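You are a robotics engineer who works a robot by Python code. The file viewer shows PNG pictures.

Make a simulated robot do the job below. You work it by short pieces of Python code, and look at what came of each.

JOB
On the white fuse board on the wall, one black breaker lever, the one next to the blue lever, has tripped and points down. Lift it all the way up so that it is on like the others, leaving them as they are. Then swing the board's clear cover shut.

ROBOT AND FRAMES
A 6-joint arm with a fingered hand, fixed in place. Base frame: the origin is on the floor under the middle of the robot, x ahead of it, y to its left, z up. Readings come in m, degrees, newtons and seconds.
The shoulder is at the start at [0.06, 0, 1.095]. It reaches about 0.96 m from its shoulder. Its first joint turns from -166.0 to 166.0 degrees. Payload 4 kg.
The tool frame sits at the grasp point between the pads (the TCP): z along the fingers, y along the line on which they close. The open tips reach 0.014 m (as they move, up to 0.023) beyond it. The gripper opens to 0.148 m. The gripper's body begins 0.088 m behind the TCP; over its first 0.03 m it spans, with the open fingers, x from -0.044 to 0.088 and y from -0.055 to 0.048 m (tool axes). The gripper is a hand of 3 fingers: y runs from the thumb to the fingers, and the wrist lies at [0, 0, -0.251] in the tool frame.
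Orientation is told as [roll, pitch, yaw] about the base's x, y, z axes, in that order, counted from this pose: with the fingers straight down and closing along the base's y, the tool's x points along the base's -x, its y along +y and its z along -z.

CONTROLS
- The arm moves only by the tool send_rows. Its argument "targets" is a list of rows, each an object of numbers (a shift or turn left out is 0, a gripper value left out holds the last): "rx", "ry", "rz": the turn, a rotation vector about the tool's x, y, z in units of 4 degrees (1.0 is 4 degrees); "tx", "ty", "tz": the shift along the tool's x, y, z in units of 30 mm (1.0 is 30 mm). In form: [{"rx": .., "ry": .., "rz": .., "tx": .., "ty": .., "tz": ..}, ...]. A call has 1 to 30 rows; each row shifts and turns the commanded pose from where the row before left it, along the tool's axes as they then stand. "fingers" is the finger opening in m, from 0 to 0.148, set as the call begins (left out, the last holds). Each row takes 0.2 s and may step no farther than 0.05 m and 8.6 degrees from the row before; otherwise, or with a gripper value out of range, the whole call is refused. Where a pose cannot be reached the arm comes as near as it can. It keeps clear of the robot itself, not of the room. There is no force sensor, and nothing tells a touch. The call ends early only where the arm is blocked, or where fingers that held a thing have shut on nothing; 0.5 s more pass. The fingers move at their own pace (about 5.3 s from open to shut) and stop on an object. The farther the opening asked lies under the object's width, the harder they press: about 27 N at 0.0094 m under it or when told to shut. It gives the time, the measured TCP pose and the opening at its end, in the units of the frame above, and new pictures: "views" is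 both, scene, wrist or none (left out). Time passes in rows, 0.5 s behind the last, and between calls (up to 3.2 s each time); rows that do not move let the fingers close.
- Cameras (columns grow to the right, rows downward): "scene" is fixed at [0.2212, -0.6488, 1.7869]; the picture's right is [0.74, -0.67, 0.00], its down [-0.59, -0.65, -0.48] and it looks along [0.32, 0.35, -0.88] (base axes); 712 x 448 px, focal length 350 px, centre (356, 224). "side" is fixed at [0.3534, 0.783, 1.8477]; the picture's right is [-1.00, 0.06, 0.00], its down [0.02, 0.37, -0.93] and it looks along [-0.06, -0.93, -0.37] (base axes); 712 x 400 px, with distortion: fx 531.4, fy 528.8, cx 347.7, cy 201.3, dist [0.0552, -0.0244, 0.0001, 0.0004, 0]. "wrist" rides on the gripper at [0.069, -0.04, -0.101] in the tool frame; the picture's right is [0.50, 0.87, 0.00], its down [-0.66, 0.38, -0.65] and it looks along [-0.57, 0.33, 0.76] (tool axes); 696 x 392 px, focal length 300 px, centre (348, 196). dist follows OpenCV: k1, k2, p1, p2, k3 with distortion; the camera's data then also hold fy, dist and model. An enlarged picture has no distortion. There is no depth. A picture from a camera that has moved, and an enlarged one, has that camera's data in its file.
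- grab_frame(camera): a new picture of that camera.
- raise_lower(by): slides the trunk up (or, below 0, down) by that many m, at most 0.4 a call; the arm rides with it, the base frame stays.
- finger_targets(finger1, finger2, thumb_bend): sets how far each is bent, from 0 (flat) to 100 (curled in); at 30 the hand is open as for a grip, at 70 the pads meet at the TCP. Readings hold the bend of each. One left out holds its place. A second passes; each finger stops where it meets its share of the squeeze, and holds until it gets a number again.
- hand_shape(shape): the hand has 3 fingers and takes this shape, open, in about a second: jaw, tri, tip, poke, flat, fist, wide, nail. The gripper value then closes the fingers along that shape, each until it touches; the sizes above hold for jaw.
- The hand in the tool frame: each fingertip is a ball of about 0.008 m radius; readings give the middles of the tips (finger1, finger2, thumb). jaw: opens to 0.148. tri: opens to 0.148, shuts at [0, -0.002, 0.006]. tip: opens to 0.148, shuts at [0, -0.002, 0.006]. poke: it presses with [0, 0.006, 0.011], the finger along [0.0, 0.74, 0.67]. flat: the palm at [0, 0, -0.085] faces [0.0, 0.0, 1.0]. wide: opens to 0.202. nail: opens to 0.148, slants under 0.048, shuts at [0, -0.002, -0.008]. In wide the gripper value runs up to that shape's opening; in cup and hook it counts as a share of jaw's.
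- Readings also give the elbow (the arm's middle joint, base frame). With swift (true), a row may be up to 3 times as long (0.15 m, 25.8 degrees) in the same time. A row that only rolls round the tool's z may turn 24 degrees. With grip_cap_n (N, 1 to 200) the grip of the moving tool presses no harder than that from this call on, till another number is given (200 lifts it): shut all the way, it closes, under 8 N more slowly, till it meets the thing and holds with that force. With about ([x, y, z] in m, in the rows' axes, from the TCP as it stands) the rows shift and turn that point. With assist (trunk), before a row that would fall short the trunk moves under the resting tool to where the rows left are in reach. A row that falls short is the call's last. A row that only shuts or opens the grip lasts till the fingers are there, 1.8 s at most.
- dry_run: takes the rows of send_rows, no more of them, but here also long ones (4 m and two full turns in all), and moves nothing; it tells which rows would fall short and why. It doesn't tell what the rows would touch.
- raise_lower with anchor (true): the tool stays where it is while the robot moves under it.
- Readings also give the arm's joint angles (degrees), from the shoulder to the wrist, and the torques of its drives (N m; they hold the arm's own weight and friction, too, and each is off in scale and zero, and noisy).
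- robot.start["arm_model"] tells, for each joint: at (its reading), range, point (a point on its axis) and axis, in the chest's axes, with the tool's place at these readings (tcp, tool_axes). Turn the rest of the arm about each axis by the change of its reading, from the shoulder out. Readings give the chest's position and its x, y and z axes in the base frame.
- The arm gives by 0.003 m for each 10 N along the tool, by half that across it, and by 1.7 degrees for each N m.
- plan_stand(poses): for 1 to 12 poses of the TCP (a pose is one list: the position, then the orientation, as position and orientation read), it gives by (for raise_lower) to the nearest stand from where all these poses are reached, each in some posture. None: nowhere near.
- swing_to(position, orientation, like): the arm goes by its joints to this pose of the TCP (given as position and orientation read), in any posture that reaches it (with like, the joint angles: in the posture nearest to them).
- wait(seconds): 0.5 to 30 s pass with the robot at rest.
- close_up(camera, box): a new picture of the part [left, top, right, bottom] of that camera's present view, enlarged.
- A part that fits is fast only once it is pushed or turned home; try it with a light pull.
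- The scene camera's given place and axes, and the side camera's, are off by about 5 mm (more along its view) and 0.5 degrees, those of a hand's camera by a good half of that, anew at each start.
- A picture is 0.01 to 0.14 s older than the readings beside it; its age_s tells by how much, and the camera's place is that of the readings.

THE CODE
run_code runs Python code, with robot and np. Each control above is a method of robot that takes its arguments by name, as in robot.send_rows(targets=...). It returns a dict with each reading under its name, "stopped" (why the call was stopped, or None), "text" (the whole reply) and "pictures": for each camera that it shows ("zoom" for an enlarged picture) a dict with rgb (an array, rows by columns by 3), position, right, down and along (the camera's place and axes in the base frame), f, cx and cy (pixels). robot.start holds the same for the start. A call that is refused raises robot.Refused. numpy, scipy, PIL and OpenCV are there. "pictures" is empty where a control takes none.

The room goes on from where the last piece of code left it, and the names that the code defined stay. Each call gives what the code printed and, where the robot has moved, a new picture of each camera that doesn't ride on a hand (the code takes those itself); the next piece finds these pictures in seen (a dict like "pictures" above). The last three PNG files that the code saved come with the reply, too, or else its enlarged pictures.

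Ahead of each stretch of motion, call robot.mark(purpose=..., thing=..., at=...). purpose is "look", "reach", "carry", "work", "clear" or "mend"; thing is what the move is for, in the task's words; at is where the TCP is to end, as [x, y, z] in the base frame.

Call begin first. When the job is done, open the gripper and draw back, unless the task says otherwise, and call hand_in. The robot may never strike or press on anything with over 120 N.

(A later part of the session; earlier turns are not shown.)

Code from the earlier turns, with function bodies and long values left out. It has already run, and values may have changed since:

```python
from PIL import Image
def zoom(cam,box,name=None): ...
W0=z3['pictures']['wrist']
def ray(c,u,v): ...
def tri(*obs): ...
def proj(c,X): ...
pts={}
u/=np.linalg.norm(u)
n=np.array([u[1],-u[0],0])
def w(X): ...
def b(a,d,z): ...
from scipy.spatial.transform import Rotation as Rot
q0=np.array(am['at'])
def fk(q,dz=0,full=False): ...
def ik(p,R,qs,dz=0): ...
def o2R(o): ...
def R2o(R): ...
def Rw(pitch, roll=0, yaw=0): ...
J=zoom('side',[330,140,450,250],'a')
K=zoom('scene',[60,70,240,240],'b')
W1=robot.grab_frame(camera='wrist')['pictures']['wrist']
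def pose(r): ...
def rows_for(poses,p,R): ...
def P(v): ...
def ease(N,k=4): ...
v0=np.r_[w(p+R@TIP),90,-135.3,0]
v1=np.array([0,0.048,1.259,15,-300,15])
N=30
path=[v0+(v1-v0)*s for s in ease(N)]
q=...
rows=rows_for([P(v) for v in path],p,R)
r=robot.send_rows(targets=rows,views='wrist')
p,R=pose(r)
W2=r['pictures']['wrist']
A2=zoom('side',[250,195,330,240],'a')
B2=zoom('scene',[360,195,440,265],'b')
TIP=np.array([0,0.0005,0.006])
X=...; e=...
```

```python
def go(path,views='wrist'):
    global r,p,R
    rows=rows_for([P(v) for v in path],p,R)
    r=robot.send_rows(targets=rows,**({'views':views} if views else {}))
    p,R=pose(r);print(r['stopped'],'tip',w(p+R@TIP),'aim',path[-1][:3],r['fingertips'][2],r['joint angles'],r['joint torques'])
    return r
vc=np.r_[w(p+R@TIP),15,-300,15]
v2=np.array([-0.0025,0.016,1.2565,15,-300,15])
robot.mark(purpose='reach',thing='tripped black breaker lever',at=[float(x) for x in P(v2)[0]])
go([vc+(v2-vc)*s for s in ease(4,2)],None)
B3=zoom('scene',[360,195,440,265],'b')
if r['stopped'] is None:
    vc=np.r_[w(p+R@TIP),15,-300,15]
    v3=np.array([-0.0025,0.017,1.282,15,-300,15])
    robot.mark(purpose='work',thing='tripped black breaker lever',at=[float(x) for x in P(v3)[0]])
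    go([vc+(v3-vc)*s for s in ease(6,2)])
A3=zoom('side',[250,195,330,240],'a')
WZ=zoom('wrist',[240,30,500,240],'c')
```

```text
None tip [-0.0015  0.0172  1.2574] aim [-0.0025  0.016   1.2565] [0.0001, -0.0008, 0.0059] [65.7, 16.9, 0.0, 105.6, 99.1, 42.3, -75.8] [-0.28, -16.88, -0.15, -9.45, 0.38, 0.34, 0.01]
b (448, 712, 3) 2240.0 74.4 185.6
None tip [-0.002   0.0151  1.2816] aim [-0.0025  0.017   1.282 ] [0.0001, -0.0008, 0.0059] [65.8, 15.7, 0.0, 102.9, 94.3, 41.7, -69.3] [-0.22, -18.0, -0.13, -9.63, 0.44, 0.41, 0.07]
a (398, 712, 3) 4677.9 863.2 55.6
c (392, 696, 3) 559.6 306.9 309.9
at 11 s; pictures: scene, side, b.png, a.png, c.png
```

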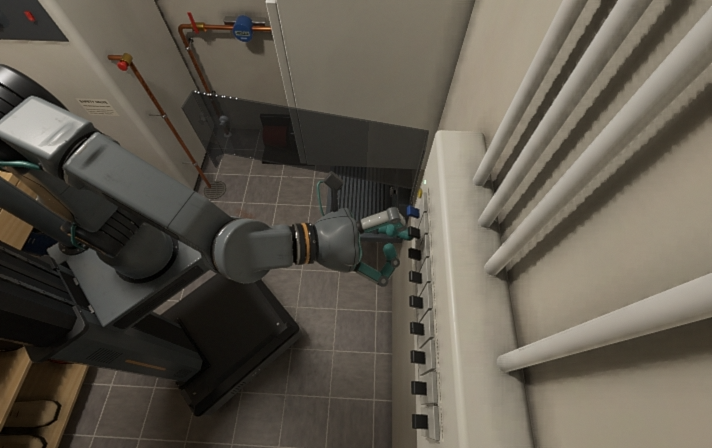

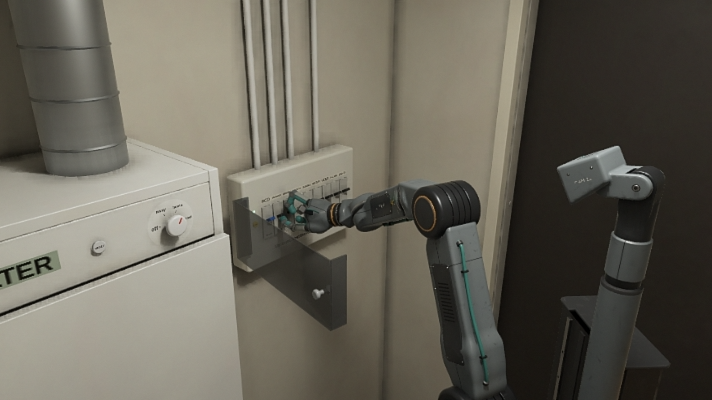

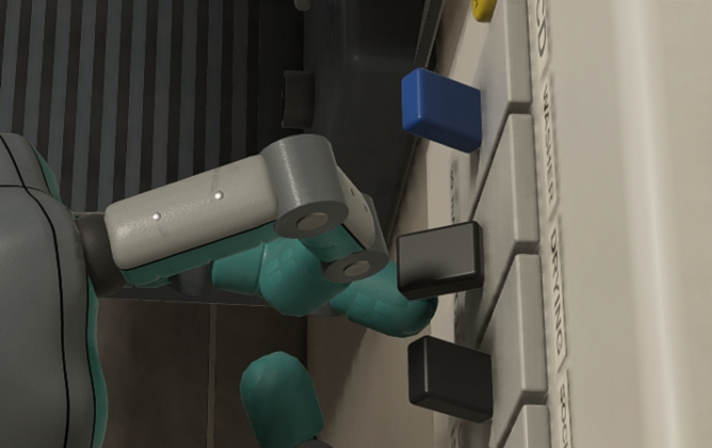

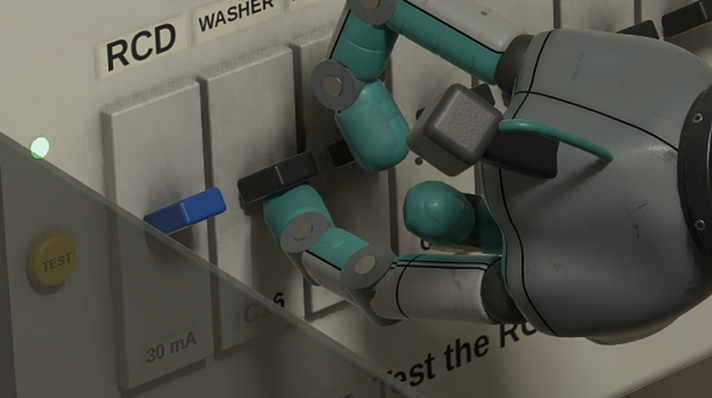

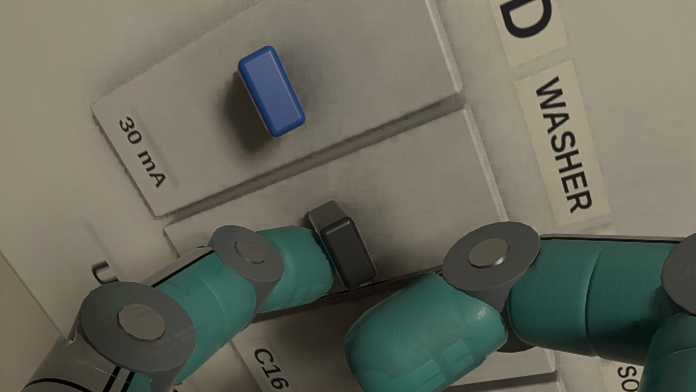

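```python
from scipy.interpolate import CubicSpline, PchipInterpolator
HG=np.array([-0.100,0.003])
def cov(th,s,t):  # point s along the cover, t outward of hinge plane
    c,sn=np.cos(np.radians(th)),np.sin(np.radians(th));return HG+s*np.array([c,sn])+t*np.array([-sn,c])
print(cov(100,0,0.041),cov(100,0.399,0.041),cov(100,0.399,0.002))
def seg(a,b_,r_,k=5): return [np.r_[np.array(a)*(1-s)+np.array(b_)*s,r_] for s in np.linspace(0,1,k)]
HAND={'thumb':seg(TIP,[0,-.02,-.012],.008)+seg([0,-.02,-.012],[0,-.035,-.035],.009)+seg([0,-.035,-.035],[0,-.04,-.085],.01)}
for sg,nm in((1,'f1'),(-1,'f2')):
    HAND[nm]=seg([sg*.015,.009,-.031],[sg*.035,.02,-.024],.009)+seg([sg*.035,.02,-.024],[sg*.057,.033,-.045],.01)+seg([sg*.057,.033,-.045],[sg*.035,.02,-.088],.01)
HAND['body']=seg([0,0,-.115],[0,0,-.13],.048,2)+seg([0,0,-.15],[0,0,-.251],.042)
HAND['cam']=seg([.072,-.042,-.107],[.04,-.023,-.14],.022,3)
def boxd(X,lo,hi):
    d=np.maximum(np.array(lo)-X,X-np.array(hi));return np.linalg.norm(np.maximum(d,0),axis=1)+np.minimum(d.max(1),0)
def check(v,th,q):
    pp,RR=P(v);q,e=ik(pp,RR,q);JP=fk(q,full=True)[2]
    parts={k:np.c_[np.array(x)[:,:3]@RR.T+pp,np.array(x)[:,3]] for k,x in HAND.items()}
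    parts['arm']=np.array(seg(JP[1],JP[3],.065,10)+seg(JP[3],JP[5],.05,10))
    out={};bo=9;bd=9
    c,sn=np.cos(np.radians(th)),np.sin(np.radians(th))
    for k,S in parts.items():
        X=w(S[:,:3]);Y=X[:,:2]-HG;L=np.c_[Y@[c,sn],Y@[-sn,c],X[:,2]]
        out[k]=round(float((np.minimum(boxd(L,[0,0,1.211],[.4,.041,1.37]),boxd(L,[.362,.04,1.28],[.384,.066,1.302]))-S[:,3]).min()),3)
        bo=min(bo,(boxd(X,[-1,-.1,.99],[-.348,.28,1.58])-S[:,3]).min());bd=min(bd,(boxd(X,[-.14,-.1,1.15],[.34,0,1.43])-S[:,3]).min())
    return q,out,round(bo,3),round(bd,3)
SR=0.29;ZP=1.325
vc=np.r_[w(p+R@TIP),15,-300,15]
vS=np.r_[cov(100,SR,0.041+0.008+0.018),ZP,32,-300,-50]
keys=np.array([vc,[-0.003,0.055,1.283,16,-300,13],[-0.035,0.15,1.35,24,-300,-5],[-0.11,0.235,1.417,31,-300,-28],[-0.195,0.268,1.423,34,-300,-45],[-0.232,0.274,1.378,33,-300,-50],vS])
tt=np.r_[0,np.cumsum(np.linalg.norm(np.diff(keys[:,:3],axis=0),axis=1))];print(tt)
sp=CubicSpline(tt/tt[-1],keys,bc_type='natural')
over=[sp(s) for s in ease(22,3)]
q=np.array(r['joint angles'])
for v in over:
    q,o,bo,bd=check(v,100,q);print(v.round(3),q.round(0),o,bo,bd)
def pushpose(th,gap=0):
    f=th/100
    return np.r_[cov(th,SR,0.049+gap),ZP,22+10*f,-300,-5-45*f]
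print()
for th in np.linspace(100,0,11):
    v=pushpose(th);q,o,bo,bd=check(v,th,q);print(th,v.round(3),q.round(0),o,bo,bd)
print(robot.dry_run(targets=rows_for([P(v) for v in over],p,R))['text'])
```

```text
[-0.1404 -0.0041] [-0.2097  0.3888] [-0.1713  0.3956]
[0.     0.04   0.1605 0.2922 0.3836 0.4422 0.4975]
[  -0.002    0.024    1.281   15.159 -300.      14.69 ] [ 66.  15.   0. 104.  95.  41. -70.] {'thumb': 0.081, 'f1': 0.097, 'f2': 0.12, 'body': 0.1, 'cam': 0.053, 'arm': 0.128} 0.278 0.016
[  -0.002    0.04     1.281   15.529 -300.      13.957] [ 66.  12.   0. 107.  95.  41. -70.] {'thumb': 0.083, 'f1': 0.1, 'f2': 0.123, 'body': 0.102, 'cam': 0.054, 'arm': 0.128} 0.277 0.032
[  -0.004    0.064    1.285   16.407 -300.      12.161] [ 66.   8.   0. 111.  96.  38. -69.] {'thumb': 0.083, 'f1': 0.101, 'f2': 0.124, 'body': 0.101, 'cam': 0.052, 'arm': 0.128} 0.271 0.056
[  -0.008    0.086    1.295   17.768 -300.       9.295] [ 65.   4.   0. 114.  96.  33. -64.] {'thumb': 0.081, 'f1': 0.1, 'f2': 0.123, 'body': 0.095, 'cam': 0.046, 'arm': 0.123} 0.262 0.078
[  -0.014    0.105    1.309   19.466 -300.       5.616] [ 63.  -1.   0. 115.  92.  25. -54.] {'thumb': 0.075, 'f1': 0.096, 'f2': 0.118, 'body': 0.085, 'cam': 0.037, 'arm': 0.115} 0.249 0.097
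[  -0.022    0.124    1.325   21.331 -300.       1.418] [ 59.  -5.   0. 115.  78.  17. -32.] {'thumb': 0.067, 'f1': 0.09, 'f2': 0.111, 'body': 0.072, 'cam': 0.034, 'arm': 0.103} 0.234 0.116
[  -0.031    0.142    1.342   23.198 -300.      -3.001] [ 55.  -9.   0. 114.  33.  11.  19.] {'thumb': 0.057, 'f1': 0.086, 'f2': 0.103, 'body': 0.059, 'cam': 0.041, 'arm': 0.091} 0.218 0.134
[  -0.041    0.16     1.359   24.903 -300.      -7.357] [ 49. -11.   0. 112. -16.  17.  69.] {'thumb': 0.046, 'f1': 0.08, 'f2': 0.093, 'body': 0.051, 'cam': 0.054, 'arm': 0.086} 0.202 0.152
[  -0.052    0.177    1.374   26.398 -300.     -11.572] [ 43. -13.   0. 110. -38.  27.  88.] {'thumb': 0.036, 'f1': 0.076, 'f2': 0.084, 'body': 0.046, 'cam': 0.069, 'arm': 0.087} 0.186 0.169
[  -0.064    0.194    1.387   27.732 -300.     -15.755] [ 37. -14.   0. 107. -51.  39.  97.] {'thumb': 0.029, 'f1': 0.073, 'f2': 0.075, 'body': 0.045, 'cam': 0.084, 'arm': 0.094} 0.17 0.186
[  -0.079    0.21     1.399   28.958 -300.     -20.018] [ 30. -15.   0. 104. -60.  52. 102.] {'thumb': 0.028, 'f1': 0.072, 'f2': 0.067, 'body': 0.047, 'cam': 0.098, 'arm': 0.106} 0.152 0.202
[  -0.096    0.225    1.41    30.129 -300.     -24.475] [ 23. -13.   0. 101. -68.  65. 105.] {'thumb': 0.035, 'f1': 0.073, 'f2': 0.061, 'body': 0.054, 'cam': 0.11, 'arm': 0.122} 0.132 0.217
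[  -0.115    0.238    1.419   31.297 -300.     -29.237] [ 16. -11.   0.  96. -75.  79. 106.] {'thumb': 0.041, 'f1': 0.076, 'f2': 0.056, 'body': 0.064, 'cam': 0.123, 'arm': 0.137} 0.11 0.23
[  -0.138    0.25     1.427   32.438 -300.     -34.249] [  9.  -8.   0.  91. -82.  92. 106.] {'thumb': 0.049, 'f1': 0.082, 'f2': 0.05, 'body': 0.073, 'cam': 0.136, 'arm': 0.15} 0.087 0.242
[  -0.161    0.259    1.43    33.379 -300.     -39.126] [  4.  -4.   0.  86. -88. 104. 105.] {'thumb': 0.052, 'f1': 0.086, 'f2': 0.049, 'body': 0.081, 'cam': 0.15, 'arm': 0.157} 0.063 0.252
[  -0.185    0.266    1.427   33.93  -300.     -43.448] [  0.   0.   0.  82. -94. 114. 105.] {'thumb': 0.049, 'f1': 0.083, 'f2': 0.047, 'body': 0.087, 'cam': 0.16, 'arm': 0.157} 0.039 0.262
[  -0.208    0.27     1.415   33.919 -300.     -46.81 ] [ -3.   4.   0.  80. -98. 121. 106.] {'thumb': 0.041, 'f1': 0.077, 'f2': 0.037, 'body': 0.089, 'cam': 0.164, 'arm': 0.152} 0.016 0.271
[  -0.225    0.273    1.396   33.456 -300.     -49.039] [ -5.   6.   0.  81. -99. 123. 109.] {'thumb': 0.036, 'f1': 0.069, 'f2': 0.03, 'body': 0.088, 'cam': 0.162, 'arm': 0.145} -0.002 0.278
[  -0.232    0.274    1.373   32.877 -300.     -50.156] [ -6.   7.   0.  84. -99. 122. 115.] {'thumb': 0.034, 'f1': 0.059, 'f2': 0.028, 'body': 0.08, 'cam': 0.153, 'arm': 0.137} -0.009 0.281
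[  -0.228    0.276    1.349   32.404 -300.     -50.324] [ -6.   6.   0.  90. -96. 118. 121.] {'thumb': 0.029, 'f1': 0.04, 'f2': 0.024, 'body': 0.065, 'cam': 0.137, 'arm': 0.128} -0.005 0.281
[  -0.22     0.277    1.333   32.131 -300.     -50.132] [ -5.   5.   0.  94. -95. 115. 125.] {'thumb': 0.022, 'f1': 0.026, 'f2': 0.016, 'body': 0.052, 'cam': 0.123, 'arm': 0.12} 0.002 0.28
[  -0.216    0.277    1.325   32.    -300.     -50.   ] [ -5.   5.   0.  96. -94. 113. 128.] {'thumb': 0.018, 'f1': 0.02, 'f2': 0.012, 'body': 0.046, 'cam': 0.117, 'arm': 0.115} 0.006 0.279

100.0 [  -0.199    0.28     1.325   32.    -300.     -50.   ] [ -3.   2.   0.  99. -93. 111. 128.] {'thumb': 0.0, 'f1': 0.002, 'f2': -0.006, 'body': 0.029, 'cam': 0.1, 'arm': 0.11} 0.023 0.278
90.0 [  -0.149    0.293    1.325   31.    -300.     -45.5  ] [  0.  -7.   0. 109. -91. 101. 130.] {'thumb': 0.0, 'f1': 0.003, 'f2': -0.0, 'body': 0.036, 'cam': 0.101, 'arm': 0.126} 0.073 0.285
80.0 [  -0.098    0.297    1.325   30.    -300.     -41.   ] [  7. -15.   0. 117. -88.  88. 130.] {'thumb': -0.0, 'f1': 0.004, 'f2': 0.005, 'body': 0.043, 'cam': 0.101, 'arm': 0.146} 0.125 0.289
70.0 [  -0.047    0.292    1.325   29.    -300.     -36.5  ] [ 20. -21.   0. 122. -83.  71. 128.] {'thumb': 0.0, 'f1': 0.005, 'f2': 0.009, 'body': 0.05, 'cam': 0.101, 'arm': 0.161} 0.176 0.284
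60.0 [   0.003    0.279    1.325   28.    -300.     -32.   ] [ 37. -23.   0. 125. -73.  48. 122.] {'thumb': 0.0, 'f1': 0.006, 'f2': 0.009, 'body': 0.055, 'cam': 0.1, 'arm': 0.172} 0.226 0.271
50.0 [   0.049    0.257    1.325   27.    -300.     -27.5  ] [ 54. -21.   0. 124. -55.  26. 108.] {'thumb': 0.0, 'f1': 0.007, 'f2': 0.012, 'body': 0.06, 'cam': 0.098, 'arm': 0.181} 0.273 0.249
40.0 [   0.091    0.227    1.325   26.    -300.     -23.   ] [ 67. -16.   0. 121.  -8.  12.  62.] {'thumb': -0.0, 'f1': 0.008, 'f2': 0.017, 'body': 0.065, 'cam': 0.095, 'arm': 0.189} 0.317 0.219
30.0 [   0.127    0.19     1.325   25.    -300.     -18.5  ] [ 75.  -8.   0. 116.  47.  15.   1.] {'thumb': 0.0, 'f1': 0.009, 'f2': 0.022, 'body': 0.068, 'cam': 0.091, 'arm': 0.195} 0.357 0.182
20.0 [   0.156    0.148    1.325   24.    -300.     -14.   ] [ 79.  -0.   0. 108.  62.  22. -20.] {'thumb': -0.0, 'f1': 0.009, 'f2': 0.027, 'body': 0.07, 'cam': 0.087, 'arm': 0.199} 0.376 0.14
10.0 [   0.177    0.102    1.325   23.    -300.      -9.5  ] [ 80.   8.   0.  99.  64.  28. -27.] {'thumb': 0.0, 'f1': 0.01, 'f2': 0.032, 'body': 0.071, 'cam': 0.081, 'arm': 0.201} 0.372 0.094
0.0 [   0.19     0.052    1.325   22.    -300.      -5.   ] [ 80.  16.   0.  89.  62.  34. -29.] {'thumb': 0.0, 'f1': 0.011, 'f2': 0.036, 'body': 0.072, 'cam': 0.075, 'arm': 0.2} 0.366 0.044
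every row is in reach
fingertips at the last pose, as now bent (base frame): [[0.423, -0.16, 1.36], [0.408, -0.145, 1.336], [0.421, -0.183, 1.324]]
at 11 s; pictures: scene, side
```

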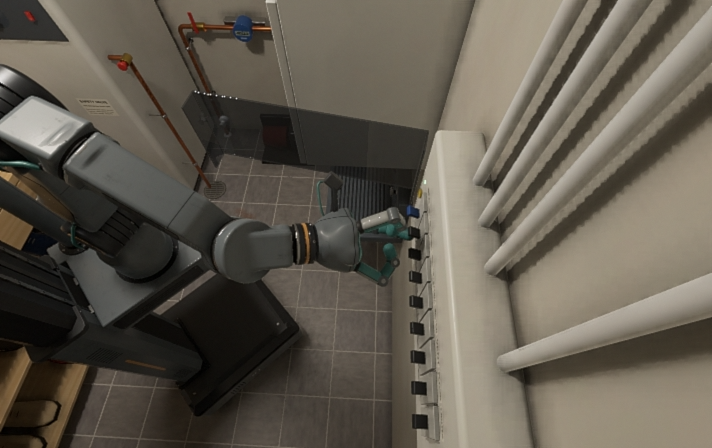

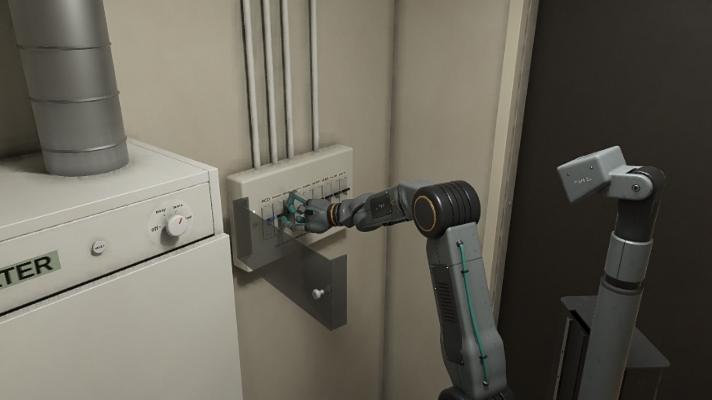

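```python
SR=0.305;ZP=1.342
def pushpose(th,gap=0):
    f=th/100
    return np.r_[cov(th,SR,0.049+gap),ZP,45-13*(1-f)**2,-270,-8-30*f]
vS=pushpose(100,0.024)
keys=np.array([vc,[-0.003,0.055,1.283,19,-298,15],[-0.03,0.15,1.345,36,-288,6],[-0.105,0.24,1.412,45,-277,-16],[-0.185,0.279,1.422,45,-271,-33],[-0.226,0.289,1.385,45,-270,-38],vS])
tt=np.r_[0,np.cumsum(np.linalg.norm(np.diff(keys[:,:3],axis=0),axis=1))];print(tt)
sp=CubicSpline(tt/tt[-1],keys,bc_type='natural')
over=[sp(s) for s in ease(22,3)]
q=np.array(r['joint angles'])
for v in over:
    q,o,bo,bd=check(v,100,q);print(v.round(3),q.round(0),o,bo,bd)
print()
for th in np.linspace(100,0,11):
    v=pushpose(th);q,o,bo,bd=check(v,th,q);print(th,v.round(3),q.round(0),o,bo,bd)
print(robot.dry_run(targets=rows_for([P(v) for v in over],p,R))['text'])
# check cover model against first wrist picture
from PIL import ImageDraw
def overlay(c,th,name,off=(0,0,0)):
    im=Image.fromarray(c['rgb']).copy();dr=ImageDraw.Draw(im)
    for z in (1.211,1.37):
        L=[tuple(proj(c,b(*(np.r_[cov(th,s,t),z]+off)))) for s,t in ((0,0),(0,.041),(.399,.041),(.399,0))];dr.line(L,fill=(255,0,0))
    im.save(name+'.png')
overlay(W0,100,'a')
```

```text
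[0.     0.04   0.1566 0.2915 0.3811 0.4372 0.4803]
[  -0.002    0.023    1.281   15.736 -299.639   15.065] [ 66.  15.   0. 104.  93.  41. -67.] {'thumb': 0.081, 'f1': 0.097, 'f2': 0.12, 'body': 0.101, 'cam': 0.054, 'arm': 0.128} 0.279 0.015
[  -0.002    0.039    1.281   17.272 -298.878   15.129] [ 67.  12.   0. 106.  89.  41. -64.] {'thumb': 0.083, 'f1': 0.1, 'f2': 0.123, 'body': 0.103, 'cam': 0.056, 'arm': 0.131} 0.279 0.031
[  -0.004    0.063    1.285   19.983 -297.489   14.824] [ 67.   9.   0. 107.  83.  40. -56.] {'thumb': 0.085, 'f1': 0.102, 'f2': 0.125, 'body': 0.105, 'cam': 0.057, 'arm': 0.134} 0.277 0.055
[  -0.007    0.084    1.293   23.3   -295.711   13.845] [ 67.   5.   0. 108.  73.  38. -42.] {'thumb': 0.084, 'f1': 0.103, 'f2': 0.125, 'body': 0.102, 'cam': 0.056, 'arm': 0.135} 0.272 0.076
[  -0.012    0.104    1.306   26.981 -293.648   12.245] [ 66.   2.   0. 107.  59.  36. -25.] {'thumb': 0.081, 'f1': 0.101, 'f2': 0.123, 'body': 0.097, 'cam': 0.056, 'arm': 0.137} 0.265 0.096
[  -0.018    0.123    1.321   30.745 -291.422   10.106] [ 64.  -1.   0. 105.  43.  37.  -5.] {'thumb': 0.075, 'f1': 0.099, 'f2': 0.118, 'body': 0.09, 'cam': 0.061, 'arm': 0.137} 0.256 0.115
[  -0.025    0.141    1.337   34.313 -289.155    7.508] [ 62.  -4.   0. 102.  27.  39.  15.] {'thumb': 0.067, 'f1': 0.096, 'f2': 0.112, 'body': 0.084, 'cam': 0.071, 'arm': 0.14} 0.246 0.132
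[  -0.034    0.158    1.352   37.412 -286.967    4.529] [ 59.  -6.   0. 100.  12.  44.  32.] {'thumb': 0.058, 'f1': 0.093, 'f2': 0.104, 'body': 0.08, 'cam': 0.084, 'arm': 0.143} 0.234 0.148
[  -0.045    0.176    1.366   39.921 -284.905    1.213] [55. -8.  0. 97. -0. 49. 46.] {'thumb': 0.05, 'f1': 0.089, 'f2': 0.095, 'body': 0.078, 'cam': 0.097, 'arm': 0.146} 0.223 0.164
[  -0.056    0.193    1.379   41.881 -282.938   -2.435] [ 50. -10.   0.  95. -12.  54.  59.] {'thumb': 0.045, 'f1': 0.086, 'f2': 0.086, 'body': 0.077, 'cam': 0.11, 'arm': 0.151} 0.21 0.18
[  -0.07     0.209    1.391   43.339 -281.032   -6.41 ] [ 45. -11.   0.  93. -22.  60.  71.] {'thumb': 0.045, 'f1': 0.083, 'f2': 0.078, 'body': 0.077, 'cam': 0.122, 'arm': 0.156} 0.197 0.196
[  -0.085    0.224    1.401   44.345 -279.153  -10.708] [ 39. -11.   0.  91. -33.  67.  83.] {'thumb': 0.044, 'f1': 0.081, 'f2': 0.07, 'body': 0.079, 'cam': 0.134, 'arm': 0.161} 0.182 0.212
[  -0.102    0.238    1.411   44.945 -277.268  -15.325] [ 32. -11.   0.  89. -43.  74.  94.] {'thumb': 0.045, 'f1': 0.081, 'f2': 0.06, 'body': 0.082, 'cam': 0.145, 'arm': 0.167} 0.165 0.229
[  -0.122    0.251    1.419   45.197 -275.363  -20.22 ] [ 24. -10.   0.  86. -54.  83. 104.] {'thumb': 0.046, 'f1': 0.081, 'f2': 0.049, 'body': 0.087, 'cam': 0.155, 'arm': 0.173} 0.147 0.243
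[  -0.143    0.263    1.425   45.206 -273.554  -25.114] [ 16.  -9.   0.  83. -63.  93. 112.] {'thumb': 0.047, 'f1': 0.083, 'f2': 0.044, 'body': 0.093, 'cam': 0.162, 'arm': 0.178} 0.128 0.255
[  -0.165    0.272    1.426   45.096 -272.006  -29.643] [ 10.  -6.   0.  81. -71. 101. 118.] {'thumb': 0.048, 'f1': 0.084, 'f2': 0.043, 'body': 0.094, 'cam': 0.166, 'arm': 0.18} 0.106 0.265
[  -0.188    0.28     1.421   44.991 -270.884  -33.439] [  5.  -4.   0.  80. -78. 108. 123.] {'thumb': 0.043, 'f1': 0.079, 'f2': 0.037, 'body': 0.092, 'cam': 0.166, 'arm': 0.177} 0.084 0.276
[  -0.209    0.285    1.408   44.972 -270.27   -36.203] [  1.  -2.   0.  80. -81. 112. 128.] {'thumb': 0.034, 'f1': 0.068, 'f2': 0.03, 'body': 0.088, 'cam': 0.16, 'arm': 0.171} 0.064 0.286
[  -0.224    0.289    1.389   44.995 -270.022  -37.817] [ -2.  -1.   0.  82. -82. 113. 133.] {'thumb': 0.029, 'f1': 0.055, 'f2': 0.029, 'body': 0.079, 'cam': 0.15, 'arm': 0.162} 0.05 0.293
[  -0.228    0.29     1.367   45.007 -269.969  -38.259] [ -2.  -1.   0.  87. -80. 109. 139.] {'thumb': 0.027, 'f1': 0.036, 'f2': 0.03, 'body': 0.064, 'cam': 0.132, 'arm': 0.152} 0.047 0.295
[  -0.226    0.291    1.35    45.003 -269.986  -38.121] [ -2.  -2.   0.  91. -78. 106. 143.] {'thumb': 0.025, 'f1': 0.02, 'f2': 0.028, 'body': 0.051, 'cam': 0.118, 'arm': 0.143} 0.049 0.295
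[  -0.225    0.291    1.342   45.    -270.     -38.   ] [ -2.  -2.   0.  93. -78. 104. 144.] {'thumb': 0.024, 'f1': 0.012, 'f2': 0.026, 'body': 0.045, 'cam': 0.11, 'arm': 0.138} 0.05 0.295

100.0 [  -0.201    0.295    1.342   45.    -270.     -38.   ] [  0.  -5.   0.  96. -76. 102. 144.] {'thumb': 0.0, 'f1': 0.003, 'f2': 0.002, 'body': 0.027, 'cam': 0.097, 'arm': 0.134} 0.074 0.293
90.0 [  -0.149    0.308    1.342   44.87  -270.     -35.   ] [  7. -13.   0. 103. -72.  94. 140.] {'thumb': 0.0, 'f1': 0.003, 'f2': 0.008, 'body': 0.033, 'cam': 0.097, 'arm': 0.143} 0.128 0.294
80.0 [  -0.095    0.312    1.342   44.48  -270.     -32.   ] [ 18. -19.   0. 108. -65.  82. 133.] {'thumb': 0.0, 'f1': 0.004, 'f2': 0.014, 'body': 0.039, 'cam': 0.097, 'arm': 0.154} 0.182 0.296
70.0 [  -0.042    0.306    1.342   43.83  -270.     -29.   ] [ 33. -22.   0. 110. -53.  69. 122.] {'thumb': -0.0, 'f1': 0.005, 'f2': 0.02, 'body': 0.045, 'cam': 0.096, 'arm': 0.162} 0.233 0.294
60.0 [   0.01     0.292    1.342   42.92  -270.     -26.   ] [ 50. -21.   0. 111. -36.  56. 104.] {'thumb': 0.0, 'f1': 0.006, 'f2': 0.025, 'body': 0.05, 'cam': 0.096, 'arm': 0.17} 0.279 0.284
50.0 [   0.059    0.268    1.342   41.75  -270.     -23.   ] [ 64. -18.   0. 109. -17.  48.  84.] {'thumb': -0.0, 'f1': 0.007, 'f2': 0.029, 'body': 0.055, 'cam': 0.095, 'arm': 0.179} 0.32 0.26
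40.0 [   0.102    0.237    1.342   40.32  -270.     -20.   ] [ 73. -12.   0. 105.  -2.  44.  67.] {'thumb': 0.0, 'f1': 0.008, 'f2': 0.032, 'body': 0.059, 'cam': 0.094, 'arm': 0.187} 0.355 0.229
30.0 [   0.14     0.198    1.342   38.63  -270.     -17.   ] [77. -4.  0. 99.  9. 43. 53.] {'thumb': 0.0, 'f1': 0.009, 'f2': 0.034, 'body': 0.063, 'cam': 0.093, 'arm': 0.193} 0.371 0.19
20.0 [   0.17     0.153    1.342   36.68  -270.     -14.   ] [79.  3.  0. 92. 17. 43. 44.] {'thumb': 0.0, 'f1': 0.01, 'f2': 0.037, 'body': 0.066, 'cam': 0.092, 'arm': 0.197} 0.377 0.145
10.0 [   0.192    0.104    1.342   34.47  -270.     -11.   ] [80. 11.  0. 83. 22. 43. 38.] {'thumb': 0.0, 'f1': 0.012, 'f2': 0.038, 'body': 0.067, 'cam': 0.09, 'arm': 0.199} 0.368 0.096
0.0 [   0.205    0.052    1.342   32.    -270.      -8.   ] [79. 19.  0. 74. 25. 44. 34.] {'thumb': 0.0, 'f1': 0.015, 'f2': 0.039, 'body': 0.067, 'cam': 0.088, 'arm': 0.198} 0.362 0.044
every row is in reach
fingertips at the last pose, as now bent (base frame): [[0.406, -0.153, 1.38], [0.403, -0.131, 1.356], [0.418, -0.168, 1.341]]
at 11 s; pictures: scene, side, a.png
```

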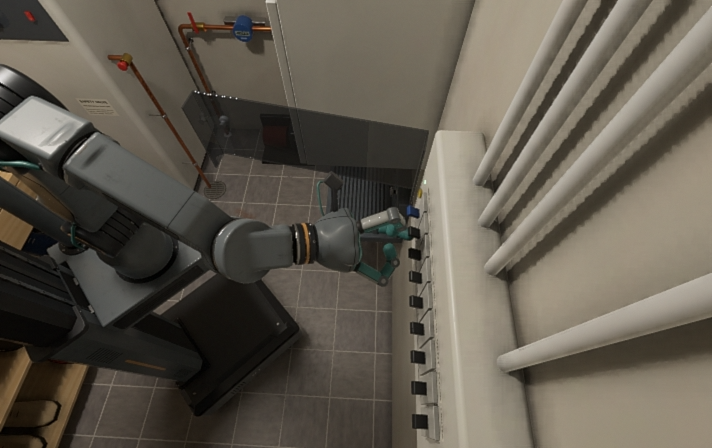

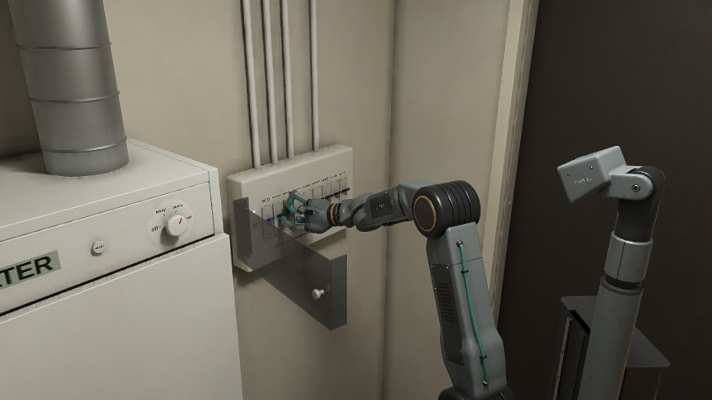

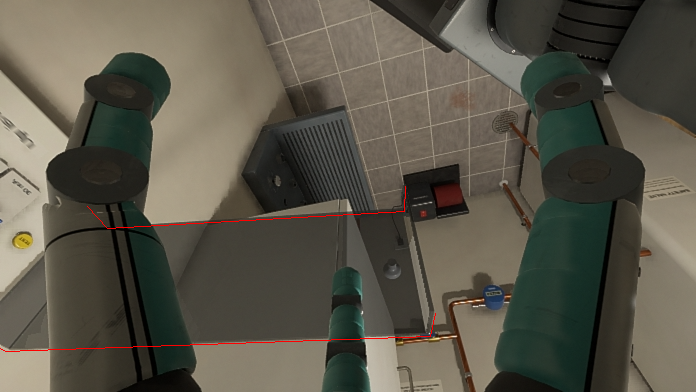

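```python
full=over[1::2]+[pushpose(t) for t in np.linspace(100,0,18)]
print(robot.dry_run(targets=rows_for([P(v) for v in full],p,R))['text'])
zoom('scene',[0,130,240,400],'a');zoom('side',[480,130,712,400],'b')
q=np.array(r['joint angles'])
for v in full:
    q,e=ik(*P(v),q);print(fk(q,full=True)[2][3].round(3),end=' ')
```

```text
would fall short: row 18 (row 18: the arm would meet the robot's body; short by 0.016 m and 1.0 degrees; another posture of the arm reaches the last pose; with assist the robot looks for a place from which the rows are in reach)
fingertips at the last pose, as now bent (base frame): [[0.258, -0.626, 1.376], [0.248, -0.613, 1.348], [0.28, -0.639, 1.342]]
a (448, 712, 3) 580.7 590.7 156.0
b (398, 712, 3) 785.5 179.6 105.4
[ 0.108 -0.112  1.471] [ 0.089 -0.068  1.483] [ 0.072 -0.026  1.489] [0.057 0.004 1.49 ] [0.042 0.022 1.489] [0.028 0.025 1.488] [0.029 0.014 1.488] [0.054 0.001 1.49 ] [ 0.086 -0.     1.489] [0.092 0.001 1.489] [0.084 0.001 1.489] [ 0.064 -0.     1.49 ] [0.032 0.002 1.489] [0.003 0.008 1.486] [-0.02   0.021  1.481] [-0.033  0.039  1.477] [-0.035  0.059  1.474] [-0.024  0.076  1.473] [-0.006  0.084  1.475] [0.014 0.08  1.479] [0.032 0.066 1.483] [0.045 0.044 1.487] [0.055 0.018 1.489] [ 0.062 -0.011  1.49 ] [ 0.068 -0.04   1.488] [ 0.073 -0.071  1.483] [ 0.078 -0.101  1.476] [ 0.084 -0.13   1.467] [ 0.091 -0.159  1.455]
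at 11 s; pictures: scene, side, a.png, b.png
```

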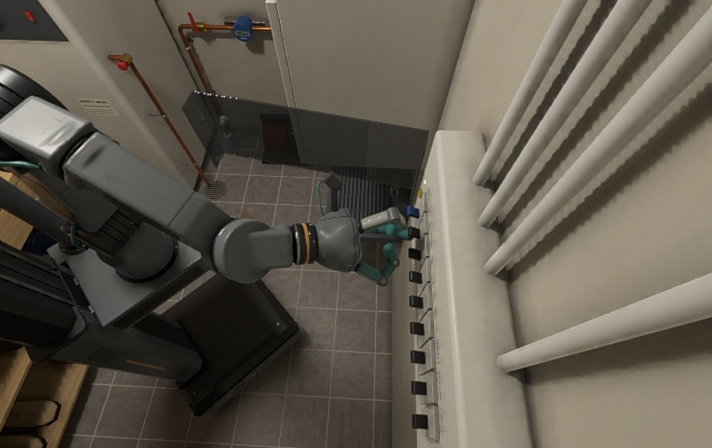

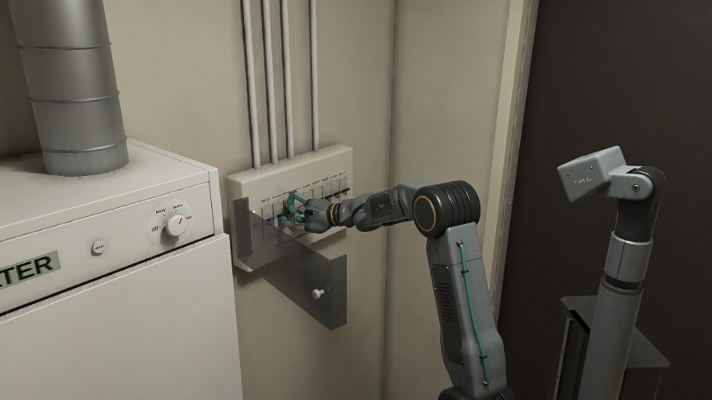

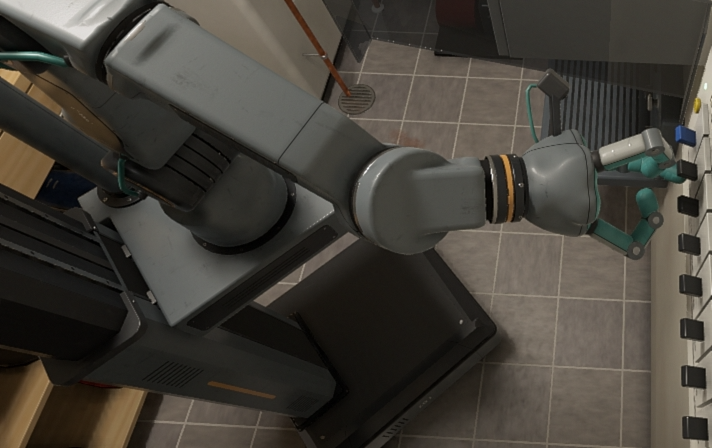

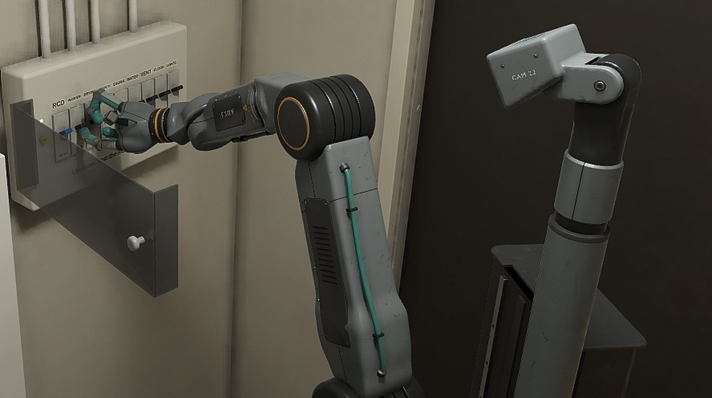

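```python
for SR,pit,yw,ZP in ((0.25,52,-30,1.345),(0.26,55,-35,1.345),(0.24,55,-32,1.345),(0.23,50,-28,1.345),(0.25,58,-40,1.347),(0.22,55,-35,1.345)):
    def pushpose(th,gap=0):
        f=th/100
        return np.r_[cov(th,SR,0.049+gap),ZP,pit-(pit-35)*(1-f)**2,-270,-10+(yw+10)*(1-(1-f)**2)]
    q=np.array([-2,-2,0,93,-78,104,144.])
    v=pushpose(100,0.024);q,o,bo,bd=check(v,100,q);print(SR,pit,yw,q.round(0),o,bo)
    for th in (100,80,70,60,50,0):
        q,o,bo,bd=check(pushpose(th),th,q);print('   ',th,q.round(0),o,bo,bd,fk(q,full=True)[2][3].round(3))
```

```text
0.25 52 -30 [ 10.   1.   0.  85. -63.  94. 129.] {'thumb': 0.024, 'f1': 0.013, 'f2': 0.018, 'body': 0.043, 'cam': 0.111, 'arm': 0.123} 0.047
    100 [ 13.  -1.   0.  87. -61.  91. 128.] {'thumb': -0.0, 'f1': 0.005, 'f2': -0.006, 'body': 0.03, 'cam': 0.098, 'arm': 0.122} 0.071 0.232 [ 0.088 -0.006  1.489]
    80 [ 26. -10.   0.  96. -53.  81. 120.] {'thumb': 0.0, 'f1': 0.006, 'f2': 0.012, 'body': 0.041, 'cam': 0.097, 'arm': 0.145} 0.152 0.232 [0.034 0.012 1.489]
    70 [ 35. -11.   0.  98. -47.  74. 114.] {'thumb': 0.0, 'f1': 0.007, 'f2': 0.019, 'body': 0.047, 'cam': 0.096, 'arm': 0.165} 0.191 0.232 [0.026 0.023 1.488]
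    60 [ 45. -11.   0.  99. -39.  67. 105.] {'thumb': 0.0, 'f1': 0.008, 'f2': 0.024, 'body': 0.052, 'cam': 0.096, 'arm': 0.175} 0.229 0.225 [0.031 0.029 1.488]
    50 [ 53. -10.   0.  98. -31.  60.  96.] {'thumb': 0.0, 'f1': 0.009, 'f2': 0.028, 'body': 0.056, 'cam': 0.095, 'arm': 0.183} 0.265 0.211 [0.043 0.022 1.489]
    0 [72. 15.  0. 77. 12. 43. 50.] {'thumb': 0.0, 'f1': 0.016, 'f2': 0.039, 'body': 0.066, 'cam': 0.089, 'arm': 0.197} 0.347 0.044 [ 0.103 -0.132  1.465]
0.26 55 -35 [ 10.   3.   0.  81. -64. 101. 129.] {'thumb': 0.024, 'f1': 0.012, 'f2': 0.024, 'body': 0.048, 'cam': 0.109, 'arm': 0.126} 0.043
    100 [ 12.   0.   0.  84. -63.  99. 128.] {'thumb': -0.0, 'f1': 0.005, 'f2': -0.0, 'body': 0.035, 'cam': 0.097, 'arm': 0.126} 0.065 0.231 [ 0.099 -0.009  1.488]
    80 [ 25.  -8.   0.  94. -55.  88. 121.] {'thumb': -0.0, 'f1': 0.007, 'f2': 0.016, 'body': 0.045, 'cam': 0.095, 'arm': 0.15} 0.146 0.233 [0.042 0.009 1.489]
    70 [ 35. -10.   0.  96. -49.  81. 114.] {'thumb': -0.0, 'f1': 0.007, 'f2': 0.021, 'body': 0.05, 'cam': 0.094, 'arm': 0.17} 0.186 0.232 [0.032 0.019 1.488]
    60 [ 44. -11.   0.  97. -42.  73. 107.] {'thumb': -0.0, 'f1': 0.008, 'f2': 0.025, 'body': 0.054, 'cam': 0.094, 'arm': 0.18} 0.226 0.225 [0.035 0.024 1.488]
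    50 [ 53.  -9.   0.  96. -34.  65.  98.] {'thumb': 0.0, 'f1': 0.009, 'f2': 0.029, 'body': 0.057, 'cam': 0.093, 'arm': 0.186} 0.263 0.212 [0.046 0.018 1.489]
    0 [73. 16.  0. 76. 13. 43. 48.] {'thumb': 0.0, 'f1': 0.016, 'f2': 0.039, 'body': 0.066, 'cam': 0.089, 'arm': 0.197} 0.348 0.044 [ 0.101 -0.137  1.463]
0.24 55 -32 [ 12.   4.   0.  80. -61.  97. 126.] {'thumb': 0.024, 'f1': 0.012, 'f2': 0.02, 'body': 0.046, 'cam': 0.109, 'arm': 0.12} 0.041
    100 [ 15.   2.   0.  83. -60.  95. 125.] {'thumb': 0.0, 'f1': 0.005, 'f2': -0.004, 'body': 0.034, 'cam': 0.098, 'arm': 0.121} 0.06 0.214 [ 0.106 -0.013  1.487]
    80 [ 27.  -6.   0.  92. -53.  85. 118.] {'thumb': -0.0, 'f1': 0.006, 'f2': 0.014, 'body': 0.043, 'cam': 0.096, 'arm': 0.144} 0.14 0.216 [0.054 0.003 1.49 ]
    70 [ 35.  -8.   0.  94. -47.  79. 112.] {'thumb': -0.0, 'f1': 0.007, 'f2': 0.02, 'body': 0.048, 'cam': 0.095, 'arm': 0.167} 0.179 0.216 [0.044 0.011 1.489]
    60 [ 44.  -9.   0.  95. -41.  72. 105.] {'thumb': 0.0, 'f1': 0.008, 'f2': 0.024, 'body': 0.053, 'cam': 0.094, 'arm': 0.178} 0.217 0.21 [0.045 0.014 1.489]
    50 [ 52.  -7.   0.  95. -33.  65.  97.] {'thumb': -0.0, 'f1': 0.008, 'f2': 0.028, 'body': 0.056, 'cam': 0.093, 'arm': 0.184} 0.253 0.198 [0.053 0.009 1.49 ]
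    0 [71. 14.  0. 78. 11. 42. 52.] {'thumb': 0.0, 'f1': 0.016, 'f2': 0.039, 'body': 0.066, 'cam': 0.089, 'arm': 0.197} 0.345 0.044 [ 0.104 -0.127  1.466]
0.23 50 -28 [ 12.   2.   0.  85. -62.  89. 129.] {'thumb': 0.024, 'f1': 0.013, 'f2': 0.015, 'body': 0.04, 'cam': 0.111, 'arm': 0.116} 0.048
    100 [ 14.  -0.   0.  88. -60.  87. 128.] {'thumb': 0.0, 'f1': 0.005, 'f2': -0.009, 'body': 0.027, 'cam': 0.099, 'arm': 0.115} 0.069 0.215 [ 0.093 -0.009  1.488]
    80 [ 26.  -8.   0.  96. -53.  77. 121.] {'thumb': 0.0, 'f1': 0.006, 'f2': 0.01, 'body': 0.039, 'cam': 0.098, 'arm': 0.139} 0.144 0.219 [0.044 0.008 1.489]
    70 [ 34. -10.   0.  98. -47.  71. 115.] {'thumb': 0.0, 'f1': 0.007, 'f2': 0.018, 'body': 0.045, 'cam': 0.097, 'arm': 0.162} 0.181 0.218 [0.035 0.017 1.489]
    60 [ 43. -10.   0.  99. -40.  64. 107.] {'thumb': -0.0, 'f1': 0.008, 'f2': 0.024, 'body': 0.051, 'cam': 0.097, 'arm': 0.173} 0.217 0.212 [0.037 0.021 1.489]
    50 [ 51.  -9.   0.  98. -32.  58.  98.] {'thumb': 0.0, 'f1': 0.009, 'f2': 0.028, 'body': 0.056, 'cam': 0.096, 'arm': 0.182} 0.252 0.201 [0.047 0.016 1.489]
    0 [70. 14.  0. 79. 10. 41. 54.] {'thumb': 0.0, 'f1': 0.016, 'f2': 0.039, 'body': 0.066, 'cam': 0.089, 'arm': 0.197} 0.343 0.044 [ 0.105 -0.122  1.468]
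0.25 58 -40 [ 12.   7.   0.  75. -65. 108. 127.] {'thumb': 0.024, 'f1': 0.013, 'f2': 0.028, 'body': 0.054, 'cam': 0.108, 'arm': 0.121} 0.025
    100 [ 14.   4.   0.  78. -63. 105. 126.] {'thumb': -0.0, 'f1': 0.008, 'f2': 0.004, 'body': 0.041, 'cam': 0.097, 'arm': 0.124} 0.044 0.212 [ 0.124 -0.017  1.484]
    80 [ 26.  -4.   0.  88. -56.  94. 121.] {'thumb': 0.0, 'f1': 0.009, 'f2': 0.018, 'body': 0.05, 'cam': 0.095, 'arm': 0.149} 0.128 0.215 [ 0.067 -0.003  1.49 ]
    70 [ 34.  -7.   0.  91. -52.  87. 115.] {'thumb': 0.0, 'f1': 0.009, 'f2': 0.022, 'body': 0.053, 'cam': 0.094, 'arm': 0.172} 0.169 0.215 [0.054 0.004 1.49 ]
    60 [ 43.  -7.   0.  92. -46.  80. 109.] {'thumb': 0.0, 'f1': 0.01, 'f2': 0.026, 'body': 0.056, 'cam': 0.093, 'arm': 0.185} 0.209 0.209 [0.052 0.007 1.49 ]
    50 [ 51.  -6.   0.  92. -39.  72. 102.] {'thumb': 0.0, 'f1': 0.01, 'f2': 0.029, 'body': 0.059, 'cam': 0.093, 'arm': 0.19} 0.247 0.197 [0.058 0.002 1.49 ]
    0 [72. 15.  0. 76. 12. 43. 50.] {'thumb': 0.0, 'f1': 0.018, 'f2': 0.039, 'body': 0.067, 'cam': 0.091, 'arm': 0.198} 0.347 0.044 [ 0.103 -0.132  1.465]
0.22 55 -35 [ 14.   7.   0.  76. -63.  99. 126.] {'thumb': 0.024, 'f1': 0.012, 'f2': 0.024, 'body': 0.048, 'cam': 0.109, 'arm': 0.111} 0.021
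    100 [ 17.   5.   0.  79. -61.  97. 125.] {'thumb': -0.0, 'f1': 0.005, 'f2': -0.0, 'body': 0.035, 'cam': 0.097, 'arm': 0.114} 0.042 0.193 [ 0.128 -0.02   1.483]
    80 [ 27.  -3.   0.  88. -55.  87. 120.] {'thumb': 0.0, 'f1': 0.007, 'f2': 0.016, 'body': 0.045, 'cam': 0.095, 'arm': 0.141} 0.12 0.195 [ 0.077 -0.009  1.489]
    70 [ 33.  -5.   0.  90. -50.  81. 116.] {'thumb': 0.0, 'f1': 0.007, 'f2': 0.021, 'body': 0.05, 'cam': 0.094, 'arm': 0.167} 0.158 0.195 [ 0.064 -0.003  1.49 ]
    60 [ 41.  -5.   0.  92. -45.  74. 110.] {'thumb': 0.0, 'f1': 0.008, 'f2': 0.025, 'body': 0.054, 'cam': 0.094, 'arm': 0.18} 0.195 0.191 [ 0.06 -0.    1.49]
    50 [ 48.  -5.   0.  92. -38.  67. 103.] {'thumb': 0.0, 'f1': 0.009, 'f2': 0.029, 'body': 0.057, 'cam': 0.093, 'arm': 0.186} 0.23 0.182 [ 0.063 -0.004  1.49 ]
    0 [68. 13.  0. 80.  9. 40. 56.] {'thumb': 0.0, 'f1': 0.016, 'f2': 0.039, 'body': 0.066, 'cam': 0.089, 'arm': 0.197} 0.338 0.044 [ 0.106 -0.117  1.469]
at 11 s; pictures: none, as the robot has not moved
```

```python
SR,pit,yw,ZP=0.265,53,-34,1.347
vS=pushpose(100,0.02)
keys=np.array([vc,[-0.003,0.055,1.283,20,-297,15],[-0.03,0.135,1.342,39,-287,6],[-0.10,0.205,1.405,50,-277,-14],[-0.178,0.24,1.417,53,-271,-29],[-0.215,0.25,1.384,53,-270,-34],vS])
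tt=np.r_[0,np.cumsum(np.linalg.norm(np.diff(keys[:,:3],axis=0),axis=1))]
sp=CubicSpline(tt/tt[-1],keys,bc_type='natural')
over=[sp(s) for s in ease(21,3)]
q=np.array(r['joint angles']);mc=[];mb=[]
for v in over:
    q,o,bo,bd=check(v,100,q);mc.append(min(o.values()));mb.append(bo)
print(mc,min(mb))
full=over[::2]+[pushpose(t) for t in np.linspace(100,0,18)]
t1=robot.dry_run(targets=rows_for([P(v) for v in full],p,R))['text'];print(t1)
if t1.startswith('every') and min(mc)>0.01 and min(mb)>0.035:
    robot.mark(purpose='reach',thing="board's clear cover",at=[float(x) for x in P(vS)[0]])
    go(over)
    overlay(r['pictures']['wrist'],100,'a')
    zoom('side',[250,175,360,240],'b')
```

```text
[0.054, 0.056, 0.057, 0.055, 0.056, 0.062, 0.062, 0.052, 0.044, 0.04, 0.039, 0.039, 0.04, 0.04, 0.043, 0.04, 0.032, 0.026, 0.022, 0.02, 0.013] 0.045
every row is in reach
fingertips at the last pose, as now bent (base frame): [[0.287, -0.598, 1.383], [0.277, -0.584, 1.356], [0.308, -0.611, 1.347]]
None tip [-0.2157  0.2518  1.347 ] aim [-0.214  0.252  1.347] [0.0001, -0.0008, 0.0059] [8.2, 1.4, 0.0, 83.5, -66.2, 100.2, 130.8] [0.72, -11.42, -0.04, -8.38, -0.42, -0.37, 0.08]
b (398, 712, 3) 3236.7 615.5 161.0
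at 16 s; pictures: scene, side, a.png, b.png
```

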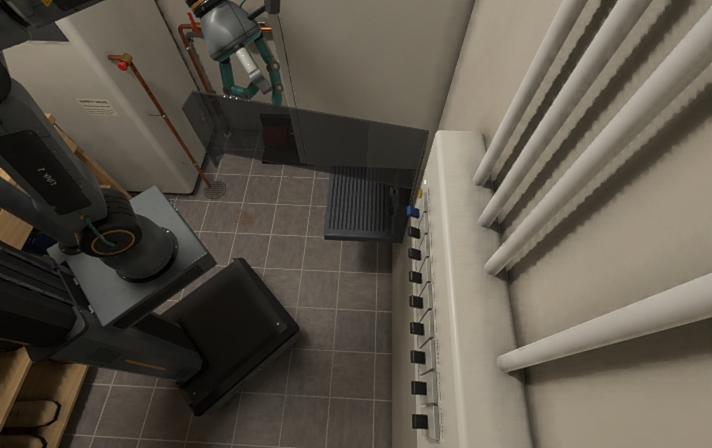

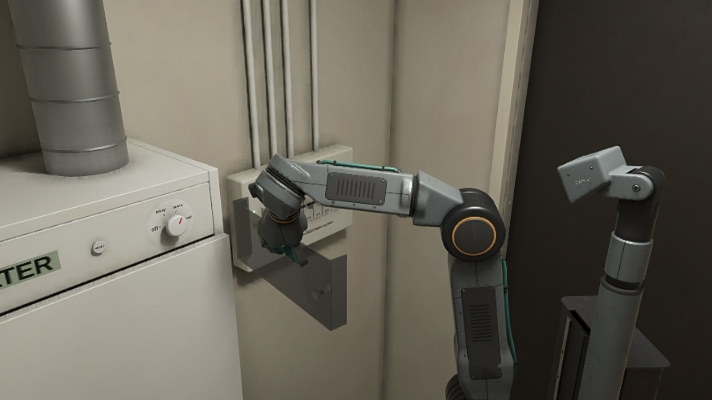

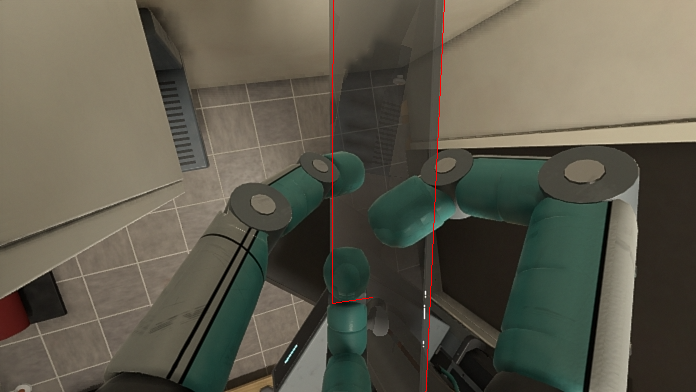

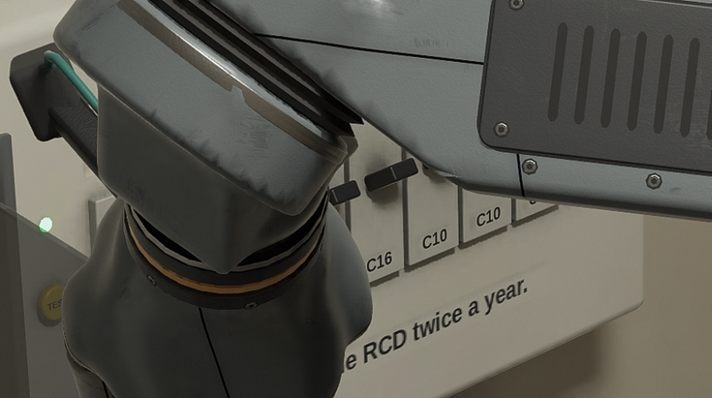

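```python
B4=zoom('scene',[375,195,455,265],'b')
ths=100+4.3-(104.3-1.0)*ease(24,4)
push=[pushpose(min(t,100),max(0,t-100)/4.3*0.02) for t in ths]
print(np.round(ths,1));print(robot.dry_run(targets=rows_for([P(v) for v in push],p,R))['text'])
```

```text
b (448, 712, 3) 2240.0 -21.6 185.6
[103.1 100.6  96.9  92.   87.1  82.2  77.2  72.3  67.4  62.5  57.6  52.6
  47.7  42.8  37.9  33.   28.1  23.1  18.2  13.3   8.4   4.7   2.2   1. ]
every row is in reach
fingertips at the last pose, as now bent (base frame): [[0.284, -0.596, 1.38], [0.274, -0.581, 1.353], [0.305, -0.609, 1.345]]
at 16 s; pictures: scene, side, b.png
```

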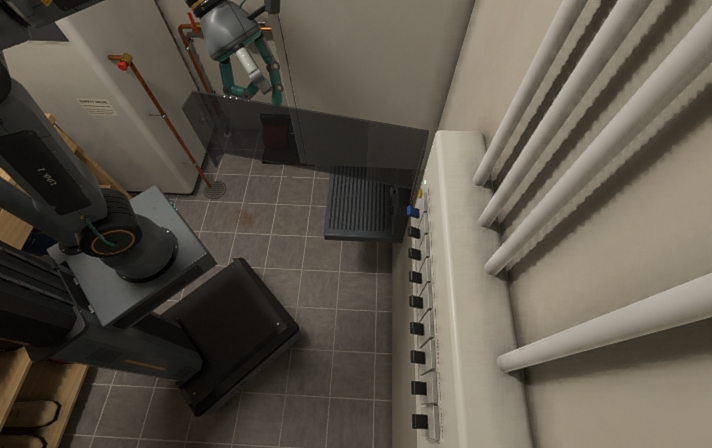

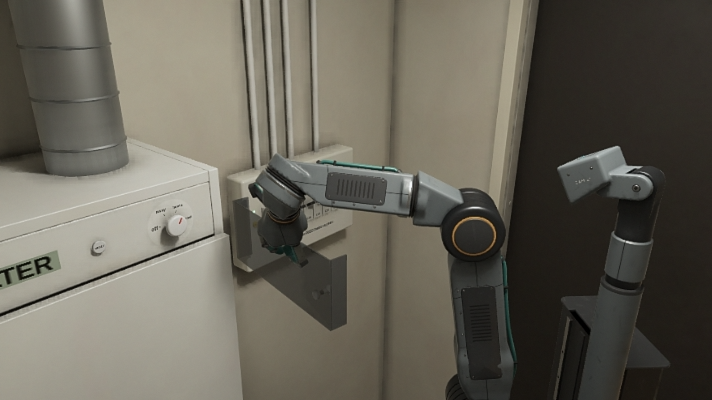

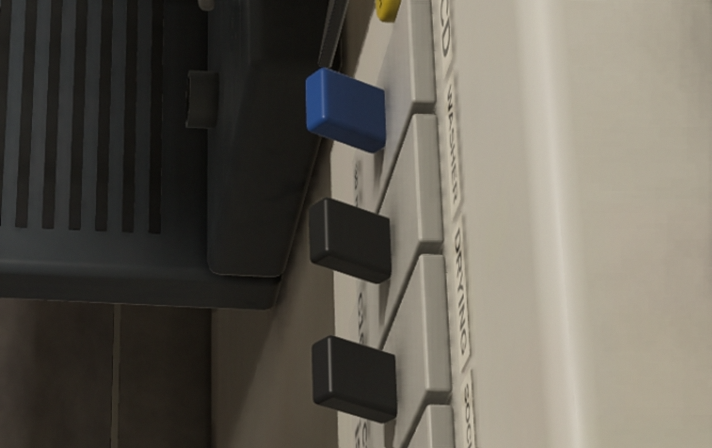

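```python
robot.mark(purpose='work',thing="board's clear cover",at=[float(x) for x in P(push[-1])[0]])
go(push)
S5=zoom('scene',[330,140,500,448],'a')
A5=zoom('side',[230,160,380,275],'b')
overlay(r['pictures']['wrist'],1,'c')
```

```text
None tip [0.165  0.0556 1.3463] aim [0.1641 0.0566 1.347 ] [0.0001, -0.0008, 0.0059] [73.7, 15.8, 0.0, 75.2, 12.5, 44.7, 48.7] [-0.48, -17.94, -0.08, -9.34, 0.2, -0.46, 0.09]
a (448, 712, 3) 509.1 270.2 122.2
b (398, 712, 3) 1831.0 502.6 142.7
at 22 s; pictures: scene, side, a.png, b.png, c.png
```

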